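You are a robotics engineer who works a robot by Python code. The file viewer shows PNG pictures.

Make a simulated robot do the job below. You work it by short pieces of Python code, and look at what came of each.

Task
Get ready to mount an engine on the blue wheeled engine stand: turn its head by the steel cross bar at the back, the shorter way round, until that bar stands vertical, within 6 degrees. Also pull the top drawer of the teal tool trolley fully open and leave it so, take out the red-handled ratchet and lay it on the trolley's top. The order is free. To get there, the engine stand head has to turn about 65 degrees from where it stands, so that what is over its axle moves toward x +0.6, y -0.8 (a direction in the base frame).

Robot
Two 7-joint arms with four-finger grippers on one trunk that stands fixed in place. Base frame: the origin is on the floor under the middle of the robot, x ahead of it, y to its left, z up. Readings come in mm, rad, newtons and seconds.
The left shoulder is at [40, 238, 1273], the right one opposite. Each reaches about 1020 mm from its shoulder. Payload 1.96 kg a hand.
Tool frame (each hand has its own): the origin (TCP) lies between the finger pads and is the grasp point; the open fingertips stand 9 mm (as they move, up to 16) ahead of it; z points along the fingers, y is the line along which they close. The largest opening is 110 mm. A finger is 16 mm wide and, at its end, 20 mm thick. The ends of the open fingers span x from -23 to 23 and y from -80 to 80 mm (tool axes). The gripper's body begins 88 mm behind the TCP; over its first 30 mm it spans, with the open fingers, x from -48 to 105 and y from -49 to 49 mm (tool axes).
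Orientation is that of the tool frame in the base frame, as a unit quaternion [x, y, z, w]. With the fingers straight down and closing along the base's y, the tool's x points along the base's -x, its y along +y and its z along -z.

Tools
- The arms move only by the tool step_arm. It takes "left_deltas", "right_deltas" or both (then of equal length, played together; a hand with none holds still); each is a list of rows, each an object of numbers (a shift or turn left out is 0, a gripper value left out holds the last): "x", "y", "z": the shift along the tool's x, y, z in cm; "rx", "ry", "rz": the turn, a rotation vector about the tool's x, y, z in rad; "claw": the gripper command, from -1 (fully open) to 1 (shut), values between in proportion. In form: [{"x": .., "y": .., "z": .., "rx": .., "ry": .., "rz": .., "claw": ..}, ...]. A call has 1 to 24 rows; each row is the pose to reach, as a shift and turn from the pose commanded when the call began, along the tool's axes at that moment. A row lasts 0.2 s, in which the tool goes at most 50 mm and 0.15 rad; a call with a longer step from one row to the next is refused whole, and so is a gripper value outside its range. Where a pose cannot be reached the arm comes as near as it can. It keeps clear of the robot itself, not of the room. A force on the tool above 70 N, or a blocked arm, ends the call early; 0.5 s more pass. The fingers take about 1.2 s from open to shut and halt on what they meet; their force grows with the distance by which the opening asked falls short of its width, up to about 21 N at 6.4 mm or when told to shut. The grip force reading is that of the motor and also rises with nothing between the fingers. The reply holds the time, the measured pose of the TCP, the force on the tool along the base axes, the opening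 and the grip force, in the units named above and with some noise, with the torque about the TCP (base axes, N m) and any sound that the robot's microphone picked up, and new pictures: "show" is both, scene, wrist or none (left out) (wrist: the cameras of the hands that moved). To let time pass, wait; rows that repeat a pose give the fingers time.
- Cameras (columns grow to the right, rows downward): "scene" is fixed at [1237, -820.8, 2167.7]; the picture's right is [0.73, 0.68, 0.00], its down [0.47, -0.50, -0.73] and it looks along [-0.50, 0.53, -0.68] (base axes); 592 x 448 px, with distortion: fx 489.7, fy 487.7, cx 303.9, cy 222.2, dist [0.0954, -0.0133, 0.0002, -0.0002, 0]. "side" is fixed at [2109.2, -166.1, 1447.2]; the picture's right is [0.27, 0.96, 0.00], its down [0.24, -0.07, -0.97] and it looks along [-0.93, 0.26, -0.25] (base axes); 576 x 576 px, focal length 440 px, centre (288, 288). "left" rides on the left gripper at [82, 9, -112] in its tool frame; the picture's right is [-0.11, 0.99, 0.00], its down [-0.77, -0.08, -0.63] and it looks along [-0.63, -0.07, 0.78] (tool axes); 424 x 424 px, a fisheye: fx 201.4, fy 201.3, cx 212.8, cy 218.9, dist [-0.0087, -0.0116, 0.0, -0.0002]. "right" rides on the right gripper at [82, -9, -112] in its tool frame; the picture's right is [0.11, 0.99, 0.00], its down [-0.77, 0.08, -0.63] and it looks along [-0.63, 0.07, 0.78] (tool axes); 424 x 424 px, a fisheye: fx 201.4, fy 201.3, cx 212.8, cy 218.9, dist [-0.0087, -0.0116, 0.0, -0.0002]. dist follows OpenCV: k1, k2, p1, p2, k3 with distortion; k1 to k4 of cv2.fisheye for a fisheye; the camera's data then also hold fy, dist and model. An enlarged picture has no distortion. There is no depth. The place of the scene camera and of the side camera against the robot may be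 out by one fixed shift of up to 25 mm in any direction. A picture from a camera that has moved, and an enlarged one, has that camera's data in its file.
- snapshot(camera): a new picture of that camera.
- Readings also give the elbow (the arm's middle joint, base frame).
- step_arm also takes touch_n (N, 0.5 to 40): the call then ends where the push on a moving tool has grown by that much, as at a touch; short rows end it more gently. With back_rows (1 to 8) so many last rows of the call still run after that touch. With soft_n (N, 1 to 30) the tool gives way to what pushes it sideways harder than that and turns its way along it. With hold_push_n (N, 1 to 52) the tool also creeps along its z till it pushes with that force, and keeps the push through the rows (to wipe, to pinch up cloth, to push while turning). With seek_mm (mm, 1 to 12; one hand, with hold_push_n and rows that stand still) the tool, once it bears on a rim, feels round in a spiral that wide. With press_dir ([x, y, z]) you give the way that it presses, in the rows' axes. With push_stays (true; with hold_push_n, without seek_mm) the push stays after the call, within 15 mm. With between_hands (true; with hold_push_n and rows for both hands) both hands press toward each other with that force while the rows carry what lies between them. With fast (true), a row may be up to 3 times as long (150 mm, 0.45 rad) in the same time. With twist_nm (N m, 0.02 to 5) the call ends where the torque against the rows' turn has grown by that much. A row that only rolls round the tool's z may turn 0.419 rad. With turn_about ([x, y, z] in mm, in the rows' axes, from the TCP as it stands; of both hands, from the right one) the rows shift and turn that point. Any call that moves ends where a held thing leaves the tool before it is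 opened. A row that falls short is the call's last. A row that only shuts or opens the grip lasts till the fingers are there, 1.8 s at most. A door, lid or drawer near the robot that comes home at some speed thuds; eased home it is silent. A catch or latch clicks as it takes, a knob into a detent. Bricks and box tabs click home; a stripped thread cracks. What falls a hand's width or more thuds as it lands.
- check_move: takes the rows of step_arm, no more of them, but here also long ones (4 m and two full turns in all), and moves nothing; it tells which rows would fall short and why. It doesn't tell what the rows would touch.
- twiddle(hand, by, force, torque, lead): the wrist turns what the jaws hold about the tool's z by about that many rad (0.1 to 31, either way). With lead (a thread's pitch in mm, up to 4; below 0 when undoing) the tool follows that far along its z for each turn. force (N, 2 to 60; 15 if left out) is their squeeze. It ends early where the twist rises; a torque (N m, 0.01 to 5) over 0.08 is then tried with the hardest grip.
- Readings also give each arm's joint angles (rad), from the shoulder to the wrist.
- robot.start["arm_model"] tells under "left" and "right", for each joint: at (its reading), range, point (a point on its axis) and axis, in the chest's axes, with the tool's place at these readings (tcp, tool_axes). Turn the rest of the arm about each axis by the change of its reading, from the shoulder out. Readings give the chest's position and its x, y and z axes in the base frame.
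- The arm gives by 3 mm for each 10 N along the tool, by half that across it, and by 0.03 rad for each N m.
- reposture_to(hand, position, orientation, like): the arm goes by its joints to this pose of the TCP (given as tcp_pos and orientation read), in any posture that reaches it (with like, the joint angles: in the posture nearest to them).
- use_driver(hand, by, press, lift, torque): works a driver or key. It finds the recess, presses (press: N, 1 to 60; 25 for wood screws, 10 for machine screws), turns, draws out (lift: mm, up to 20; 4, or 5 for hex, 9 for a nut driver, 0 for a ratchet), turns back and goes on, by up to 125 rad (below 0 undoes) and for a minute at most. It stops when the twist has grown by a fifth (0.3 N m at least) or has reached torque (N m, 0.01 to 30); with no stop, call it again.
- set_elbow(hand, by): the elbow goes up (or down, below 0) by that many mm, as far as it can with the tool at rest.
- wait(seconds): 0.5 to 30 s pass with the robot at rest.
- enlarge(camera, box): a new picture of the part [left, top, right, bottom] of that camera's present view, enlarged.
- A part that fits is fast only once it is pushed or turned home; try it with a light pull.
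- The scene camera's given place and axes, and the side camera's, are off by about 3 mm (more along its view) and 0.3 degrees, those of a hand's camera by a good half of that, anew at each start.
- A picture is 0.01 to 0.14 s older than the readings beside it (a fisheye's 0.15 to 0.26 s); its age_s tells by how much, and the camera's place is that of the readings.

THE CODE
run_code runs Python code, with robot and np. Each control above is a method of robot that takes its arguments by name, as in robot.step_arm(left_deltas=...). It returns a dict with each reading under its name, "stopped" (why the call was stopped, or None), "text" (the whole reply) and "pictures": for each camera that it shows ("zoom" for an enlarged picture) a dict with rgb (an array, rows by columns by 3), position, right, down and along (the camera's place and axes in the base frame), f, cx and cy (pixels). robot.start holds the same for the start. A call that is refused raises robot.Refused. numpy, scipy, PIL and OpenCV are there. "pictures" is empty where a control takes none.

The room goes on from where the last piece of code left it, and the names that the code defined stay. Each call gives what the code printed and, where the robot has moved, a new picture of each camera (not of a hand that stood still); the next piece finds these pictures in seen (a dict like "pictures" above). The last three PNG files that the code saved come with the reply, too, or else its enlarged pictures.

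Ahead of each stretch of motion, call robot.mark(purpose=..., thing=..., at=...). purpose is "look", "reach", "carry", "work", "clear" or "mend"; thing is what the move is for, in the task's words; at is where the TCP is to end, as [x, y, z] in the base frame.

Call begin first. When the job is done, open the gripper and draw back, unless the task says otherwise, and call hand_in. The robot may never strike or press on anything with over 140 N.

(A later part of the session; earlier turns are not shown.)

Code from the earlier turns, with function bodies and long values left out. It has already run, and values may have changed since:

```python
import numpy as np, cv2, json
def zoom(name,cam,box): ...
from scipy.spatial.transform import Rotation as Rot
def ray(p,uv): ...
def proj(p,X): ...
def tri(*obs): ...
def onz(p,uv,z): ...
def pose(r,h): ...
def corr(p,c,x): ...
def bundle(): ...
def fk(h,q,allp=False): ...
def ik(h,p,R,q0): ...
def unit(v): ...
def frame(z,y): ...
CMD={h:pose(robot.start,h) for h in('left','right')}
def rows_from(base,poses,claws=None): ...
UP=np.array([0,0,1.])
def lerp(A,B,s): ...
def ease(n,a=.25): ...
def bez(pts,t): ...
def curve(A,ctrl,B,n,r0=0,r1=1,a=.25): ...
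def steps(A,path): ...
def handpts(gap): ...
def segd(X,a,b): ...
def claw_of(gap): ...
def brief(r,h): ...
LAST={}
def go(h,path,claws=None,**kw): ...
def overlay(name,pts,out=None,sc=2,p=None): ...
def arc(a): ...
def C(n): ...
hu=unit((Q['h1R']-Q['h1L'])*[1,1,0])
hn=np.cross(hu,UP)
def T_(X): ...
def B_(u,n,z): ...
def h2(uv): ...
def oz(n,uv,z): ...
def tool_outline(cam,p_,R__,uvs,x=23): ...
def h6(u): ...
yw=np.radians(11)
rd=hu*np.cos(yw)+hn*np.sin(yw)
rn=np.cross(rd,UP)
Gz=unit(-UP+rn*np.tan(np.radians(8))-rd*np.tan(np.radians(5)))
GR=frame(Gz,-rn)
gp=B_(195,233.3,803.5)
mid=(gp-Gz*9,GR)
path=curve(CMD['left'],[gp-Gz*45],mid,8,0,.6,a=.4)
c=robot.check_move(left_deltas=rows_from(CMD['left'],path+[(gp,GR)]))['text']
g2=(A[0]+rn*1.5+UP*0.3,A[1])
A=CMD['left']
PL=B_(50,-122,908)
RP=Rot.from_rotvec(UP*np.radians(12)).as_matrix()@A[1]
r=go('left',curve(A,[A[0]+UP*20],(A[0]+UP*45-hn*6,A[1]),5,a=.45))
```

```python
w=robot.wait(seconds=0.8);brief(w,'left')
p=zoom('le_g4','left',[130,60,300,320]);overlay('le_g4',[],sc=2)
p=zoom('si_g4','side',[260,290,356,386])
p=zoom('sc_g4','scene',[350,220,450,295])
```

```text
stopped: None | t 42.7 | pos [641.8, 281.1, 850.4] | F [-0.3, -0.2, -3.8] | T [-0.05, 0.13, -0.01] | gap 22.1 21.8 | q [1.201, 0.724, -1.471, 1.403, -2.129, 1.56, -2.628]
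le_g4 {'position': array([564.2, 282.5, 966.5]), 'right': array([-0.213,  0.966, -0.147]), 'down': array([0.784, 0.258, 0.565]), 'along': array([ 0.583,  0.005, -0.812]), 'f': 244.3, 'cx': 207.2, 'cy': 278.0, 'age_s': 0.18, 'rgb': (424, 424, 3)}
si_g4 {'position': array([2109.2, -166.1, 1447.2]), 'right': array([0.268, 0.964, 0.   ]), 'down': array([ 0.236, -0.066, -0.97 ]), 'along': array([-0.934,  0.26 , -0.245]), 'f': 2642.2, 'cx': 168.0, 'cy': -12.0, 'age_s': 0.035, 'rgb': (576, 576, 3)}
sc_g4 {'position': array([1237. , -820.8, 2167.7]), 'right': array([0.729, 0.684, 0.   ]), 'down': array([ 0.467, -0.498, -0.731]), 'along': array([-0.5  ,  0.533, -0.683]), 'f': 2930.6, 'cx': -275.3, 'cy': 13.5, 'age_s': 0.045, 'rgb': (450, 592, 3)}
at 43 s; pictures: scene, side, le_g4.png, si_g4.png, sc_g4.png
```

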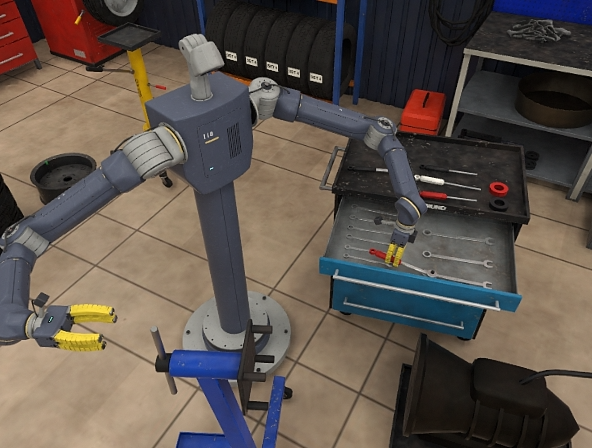

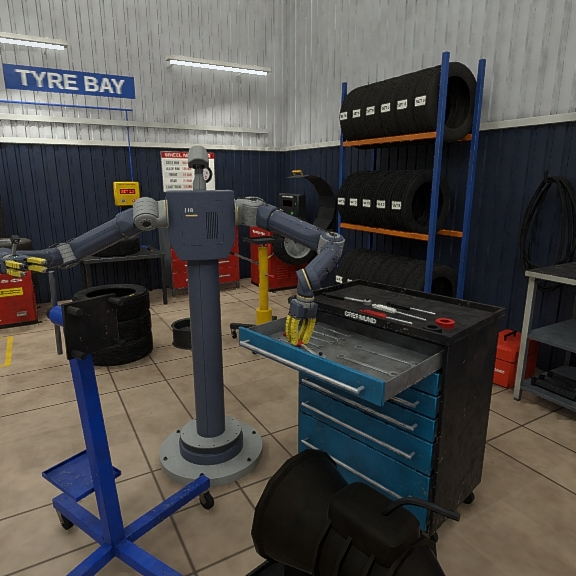

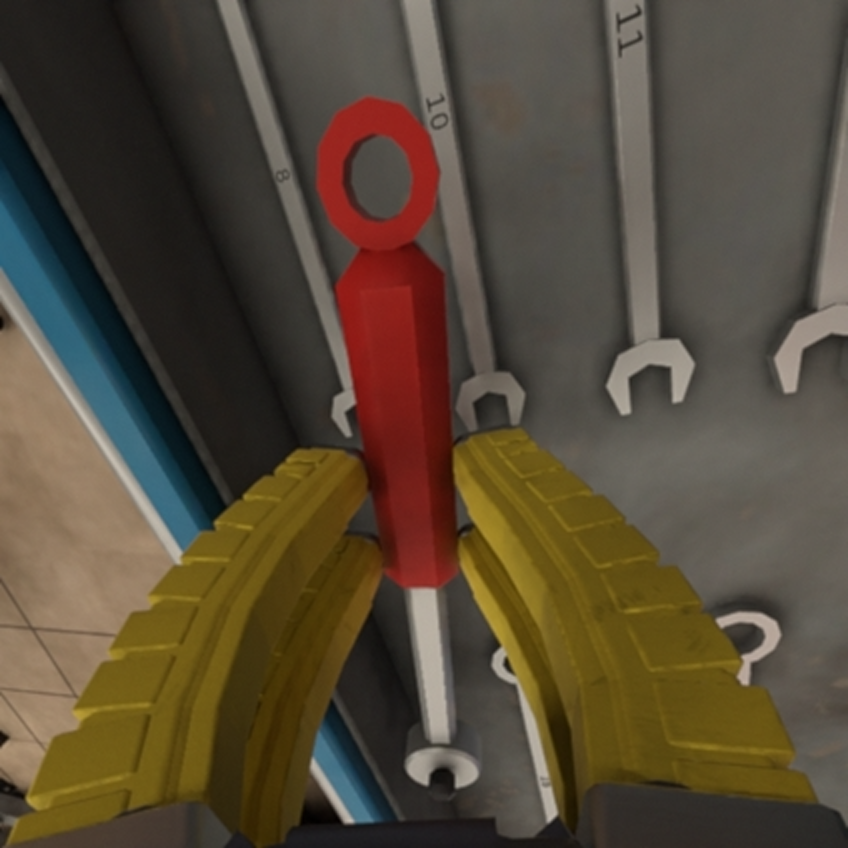

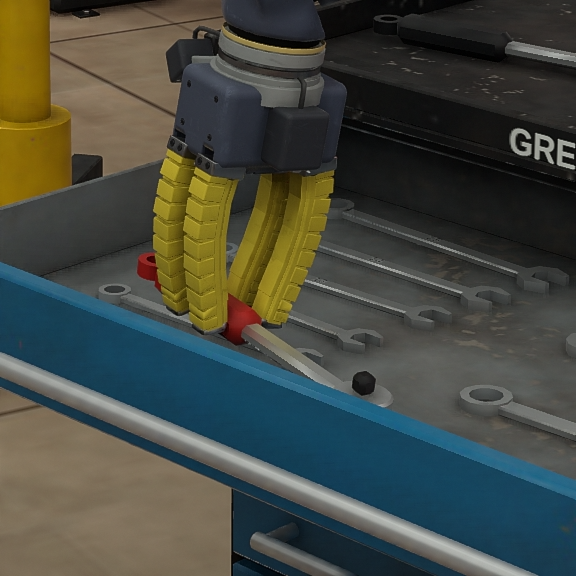

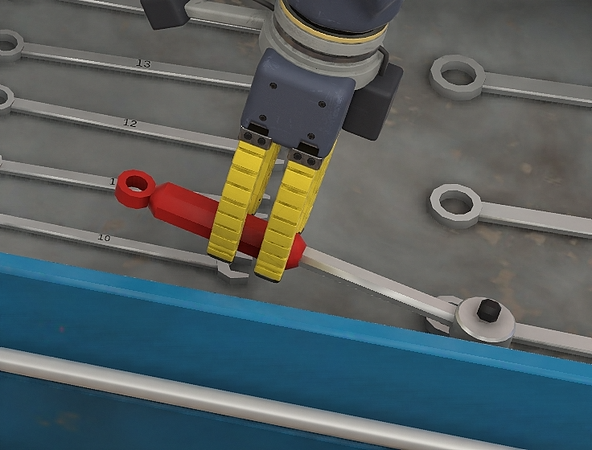

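```python
ring=tri((C('sc_g4'),(136,183)),(C('si_g4'),(154,258)),(C('le_g4'),h2((377,175))))
head=tri((C('sc_g4'),(487,318)),(C('si_g4'),(364,393)),(C('le_g4'),h2((442,770))))
hend=tri((C('sc_g4'),(303,258)),(C('si_g4'),(250,334)))
print(T_(ring[0]),ring[1],T_(head[0]),head[1],T_(hend[0]),hend[1])
d=unit(head[0]-ring[0]);print('pitch',np.degrees(np.arcsin(d[2])),'yaw',np.degrees(np.arctan2(d@hn,d@hu)))
dh=unit(d*[1,1,0]);M=Rot.from_rotvec(UP*np.arctan2(d@hn,d@hu)).as_matrix()@Rot.from_rotvec(unit(np.cross(d,dh))*abs(np.arcsin(d[2]))).as_matrix()
print(M@d,hu)
assert abs(np.degrees(np.arcsin(d[2])))<8
CMD['left']=A=pose(w,'left');RP=M@A[1]
PL=B_(48,-120,909);above=(PL+UP*14,RP)
path=curve(A,[A[0]+UP*150-hn*30,PL+UP*130],above,24,.1,.8,a=.3);print(steps(A,path))
for p,R in path[::2]:print(T_(p).round(),end='')
c=robot.check_move(left_deltas=rows_from(A,path))['text'];print(c);assert 'every row' in c
robot.mark(purpose='carry',thing='red-handled ratchet',at=PL.tolist())
r=go('left',path);print(T_(r['left_tcp_pos']))
p=zoom('si_p','side',[285,240,381,336]);overlay('si_p',[],sc=2)
p=zoom('sc_p','scene',[330,140,430,215])
```

```text
[116.415 214.337 853.115] [0.5, 0.7, 0.6] [332.164 257.406 837.18 ] [1.3, 1.9, 2.8] [222.89  236.93  838.118] [0.1, 0.1]
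pitch -4.142700060673761 yaw 11.28935711414987
[0.877 0.48  0.   ] [0.877 0.48  0.   ]
(np.float64(26.82953305591338), 0.017128119494740277)
[195. 230. 854.][194. 225. 870.][190. 209. 899.][178. 177. 931.][160. 134. 958.][141.  88. 976.][120.  40. 987.][ 98.  -9. 991.][ 76. -58. 985.][ 58. -97. 967.][  50. -116.  943.][  48. -120.  926.]every row is in reach
off aim [-1.284  0.779 -2.   ] [-0.004 -0.     0.   ]
stopped: None | t 47.8 | pos [342.7, 518.9, 921.0] | F [-1.1, -0.2, -3.8] | T [-0.06, 0.12, 0.02] | gap 22.5 21.9 | q [1.115, 1.649, -1.532, 2.142, -2.04, 1.286, -2.498]
[  47.248 -121.3    921.   ]
si_p {'position': array([2109.2, -166.1, 1447.2]), 'right': array([0.268, 0.964, 0.   ]), 'down': array([ 0.236, -0.066, -0.97 ]), 'along': array([-0.934,  0.26 , -0.245]), 'f': 2642.2, 'cx': 18.0, 'cy': 288.0, 'age_s': 0.048, 'rgb': (576, 576, 3)}
sc_p {'position': array([1237. , -820.8, 2167.7]), 'right': array([0.729, 0.684, 0.   ]), 'down': array([ 0.467, -0.498, -0.731]), 'along': array([-0.5  ,  0.533, -0.683]), 'f': 2918.7, 'cx': -155.2, 'cy': 491.8, 'age_s': 0.024, 'rgb': (450, 592, 3)}
at 48 s; pictures: scene, left, side, si_p.png, sc_p.png
```

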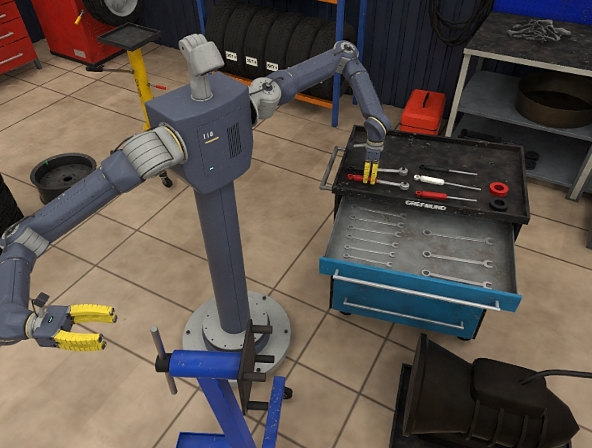

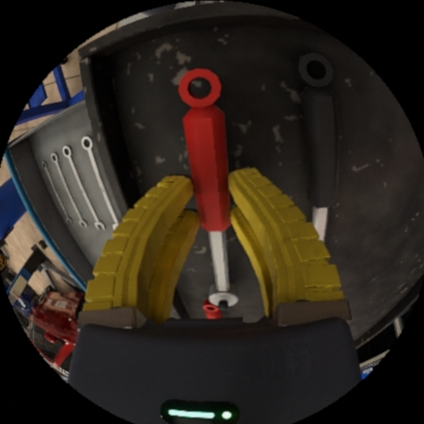

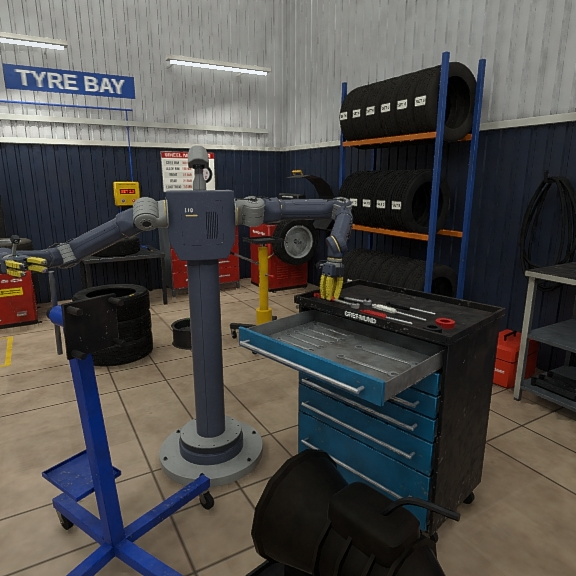

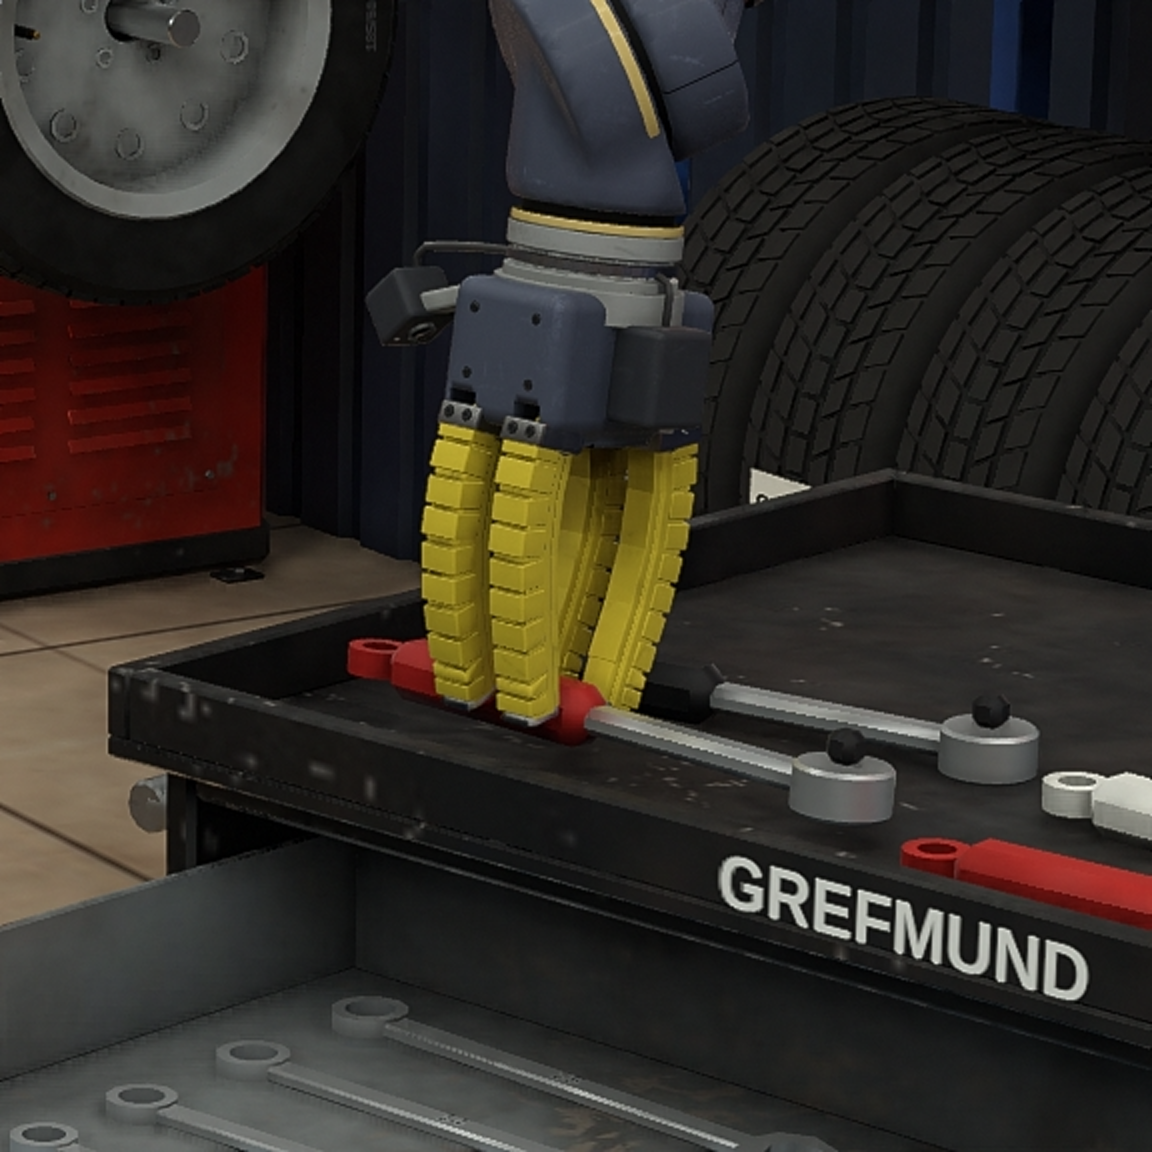

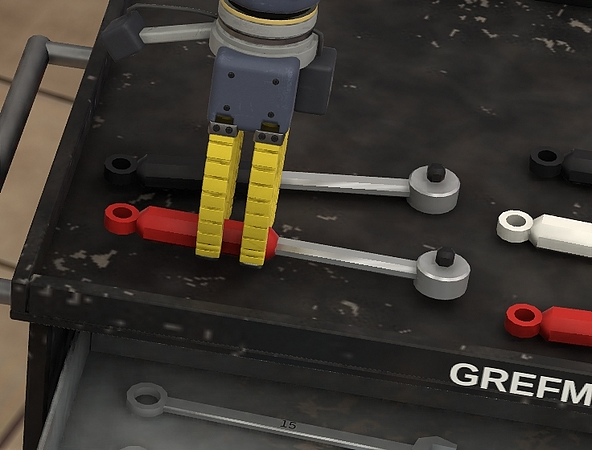

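```python
A=CMD['left']
r=go('left',[(A[0]-UP*d,A[1]) for d in(4,7.5,10,12,14,16,18,20,22)],touch_n=4);print(T_(r['left_tcp_pos']))
```

```text
off aim [-2.384  1.079  8.7  ] [-0.002 -0.002  0.   ]
stopped: stopped in row 6 (left hand): the force on the tool changed by as much as was asked; the commanded pose now lies on the row's line, as far along as the tool got | t 49.6 | pos [341.6, 519.2, 909.7] | F [0.3, -0.1, -2.8] | T [-0.03, 0.05, 0.0] | gap 22.5 21.7 | q [1.096, 1.641, -1.545, 2.133, -2.047, 1.253, -2.482]
[  46.428 -122.091  909.7  ]
at 50 s; pictures: scene, left, side
```

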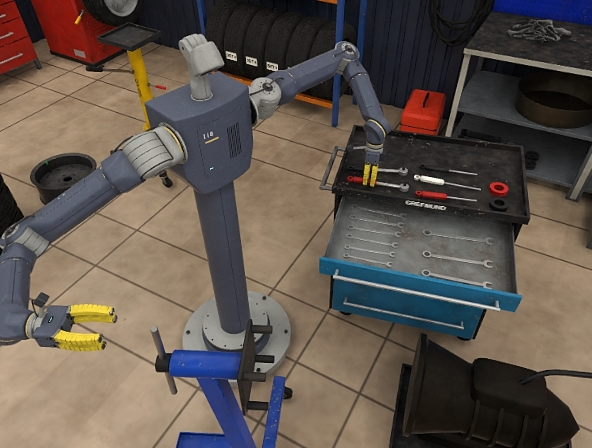

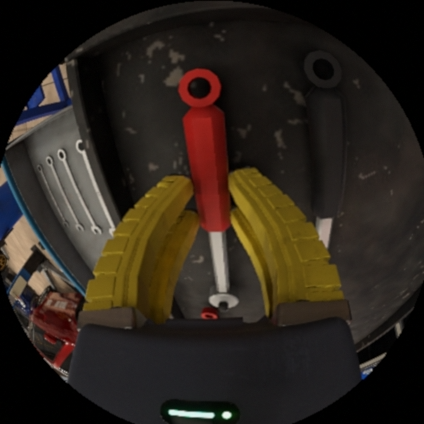

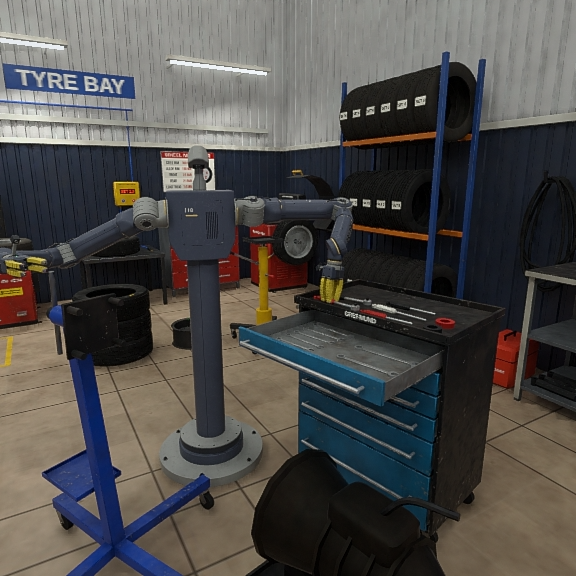

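```python
A=CMD['left'];E=(A[0]+UP*150-hu*20,A[1])
path=[A]+curve(A,[A[0]+UP*70],E,7,a=.35)
c=robot.check_move(left_deltas=rows_from(A,path))['text'];print(c);assert 'every row' in c
robot.mark(purpose='clear',thing='red-handled ratchet',at=E[0].tolist())
r=go('left',path,[claw_of(44)]*4+[claw_of(60),claw_of(80),claw_of(100),-1]);print(r['text'])
zoom('sc_end','scene',[310,115,540,340])
zoom('sc_stand3','scene',[130,290,290,448]);zoom('si_stand3','side',[0,240,140,380]);
print(proj(C('sc_end'),B_(557.5,341.8,817.4)))
```

```text
every row is in reach
off aim [-0.66   2.409 -1.1  ] [-0.002 -0.007  0.002]
stopped: None | t 52.0 | pos [323.4, 512.0, 1058.6] | F [-0.3, 0.6, -0.2] | T [0.01, -0.01, 0.0] | gap 109.9 0.0 | q [1.246, 1.758, -1.264, 2.258, -1.96, 1.689, -2.642]
t: 52.0
left_tcp_pos: [323.4, 512.0, 1058.6]
left_orientation: [-0.253, 0.965, -0.071, 0.014]
left_contact_force: [-0.3, 0.6, -0.2]
left_wrist_torque: [0.01, -0.01, 0.0]
left_finger_gap: 109.9
left_grasp_force: 0.0
left_joint angles: [1.246, 1.758, -1.264, 2.258, -1.96, 1.689, -2.642]
left_elbow: [-6.2, 679.7, 1298.6]
right_tcp_pos: [374.3, -628.1, 1117.3]
right_orientation: [0.667, 0.238, 0.664, -0.238]
right_contact_force: [0.3, -0.6, 0.5]
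right_wrist_torque: [0.0, 0.03, 0.02]
right_finger_gap: 56.6
right_grasp_force: 2.5
right_joint angles: [2.419, 2.204, -2.197, 1.681, -0.895, 1.293, -1.758]
right_elbow: [-103.1, -611.9, 1078.9]
left joints allow a turn about the tool's z of: [0.349, -5.585]
chest position: [-0.4, -0.3, 1273.5]
chest axes: [[1.0, 0.0, 0.0], [0.0, 1.0, 0.0], [0.0, 0.0, 1.0]]
sc_end {'position': array([1237. , -820.8, 2167.7]), 'right': array([0.729, 0.684, 0.   ]), 'down': array([ 0.467, -0.498, -0.731]), 'along': array([-0.5  ,  0.533, -0.683]), 'f': 981.4, 'cx': 58.0, 'cy': 214.7, 'age_s': 0.046, 'rgb': (450, 592, 3)}
sc_stand3 {'position': array([1237. , -820.8, 2167.7]), 'right': array([0.729, 0.684, 0.   ]), 'down': array([ 0.467, -0.498, -0.731]), 'along': array([-0.5  ,  0.533, -0.683]), 'f': 1421.0, 'cx': 564.6, 'cy': -195.1, 'age_s': 0.046, 'rgb': (450, 592, 3)}
si_stand3 {'position': array([2109.2, -166.1, 1447.2]), 'right': array([0.268, 0.964, 0.   ]), 'down': array([ 0.236, -0.066, -0.97 ]), 'along': array([-0.934,  0.26 , -0.245]), 'f': 1811.8, 'cx': 1184.9, 'cy': 197.5, 'age_s': 0.037, 'rgb': (576, 576, 3)}
[443.591 387.1  ]
at 52 s; pictures: scene, left, side, sc_end.png, sc_stand3.png, si_stand3.png
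```

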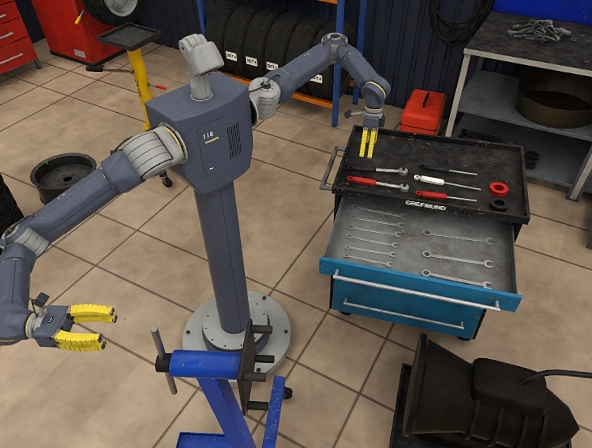

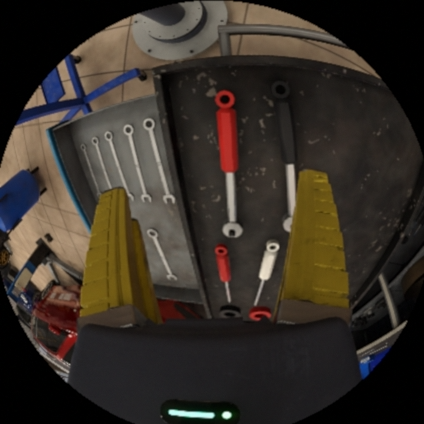

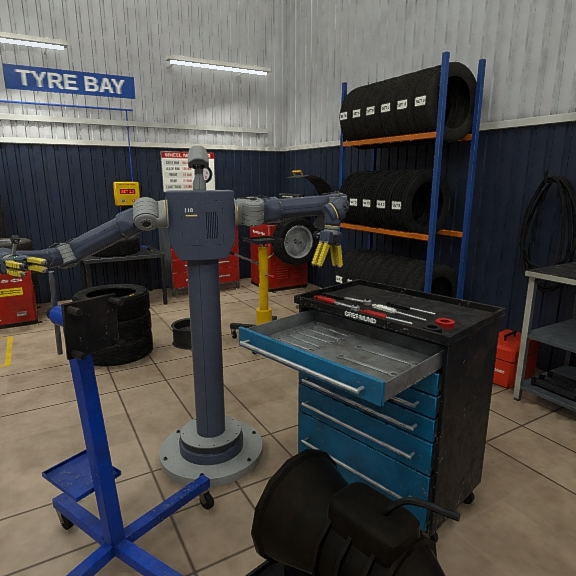

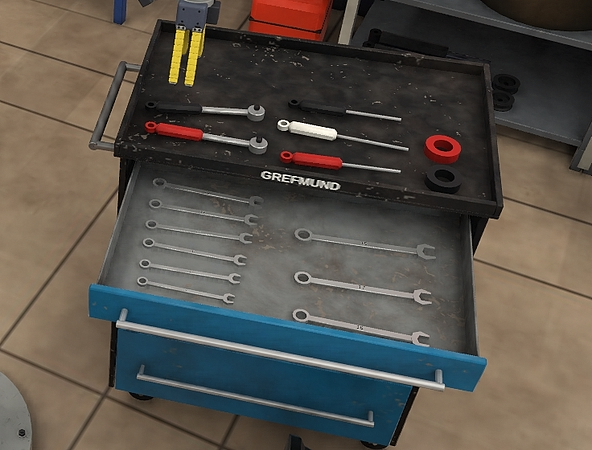

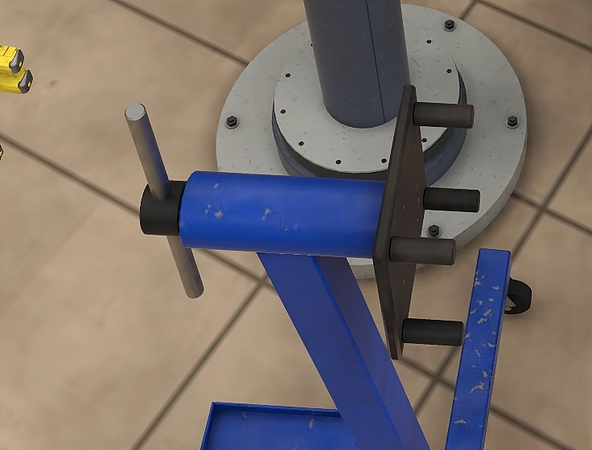

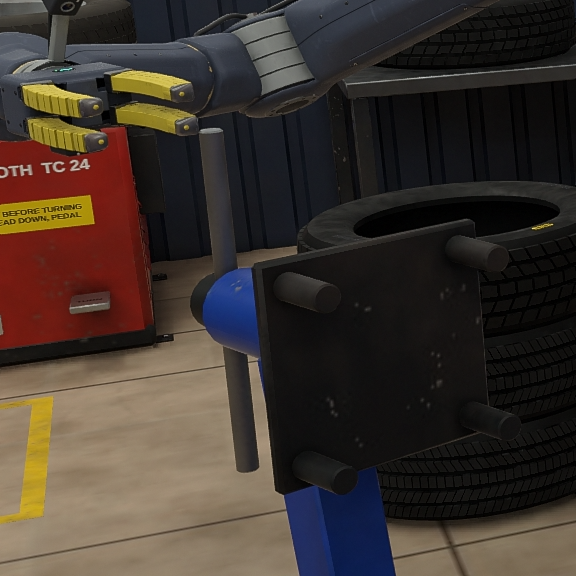

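Request:
hand_in()

```text
Handed in.
```

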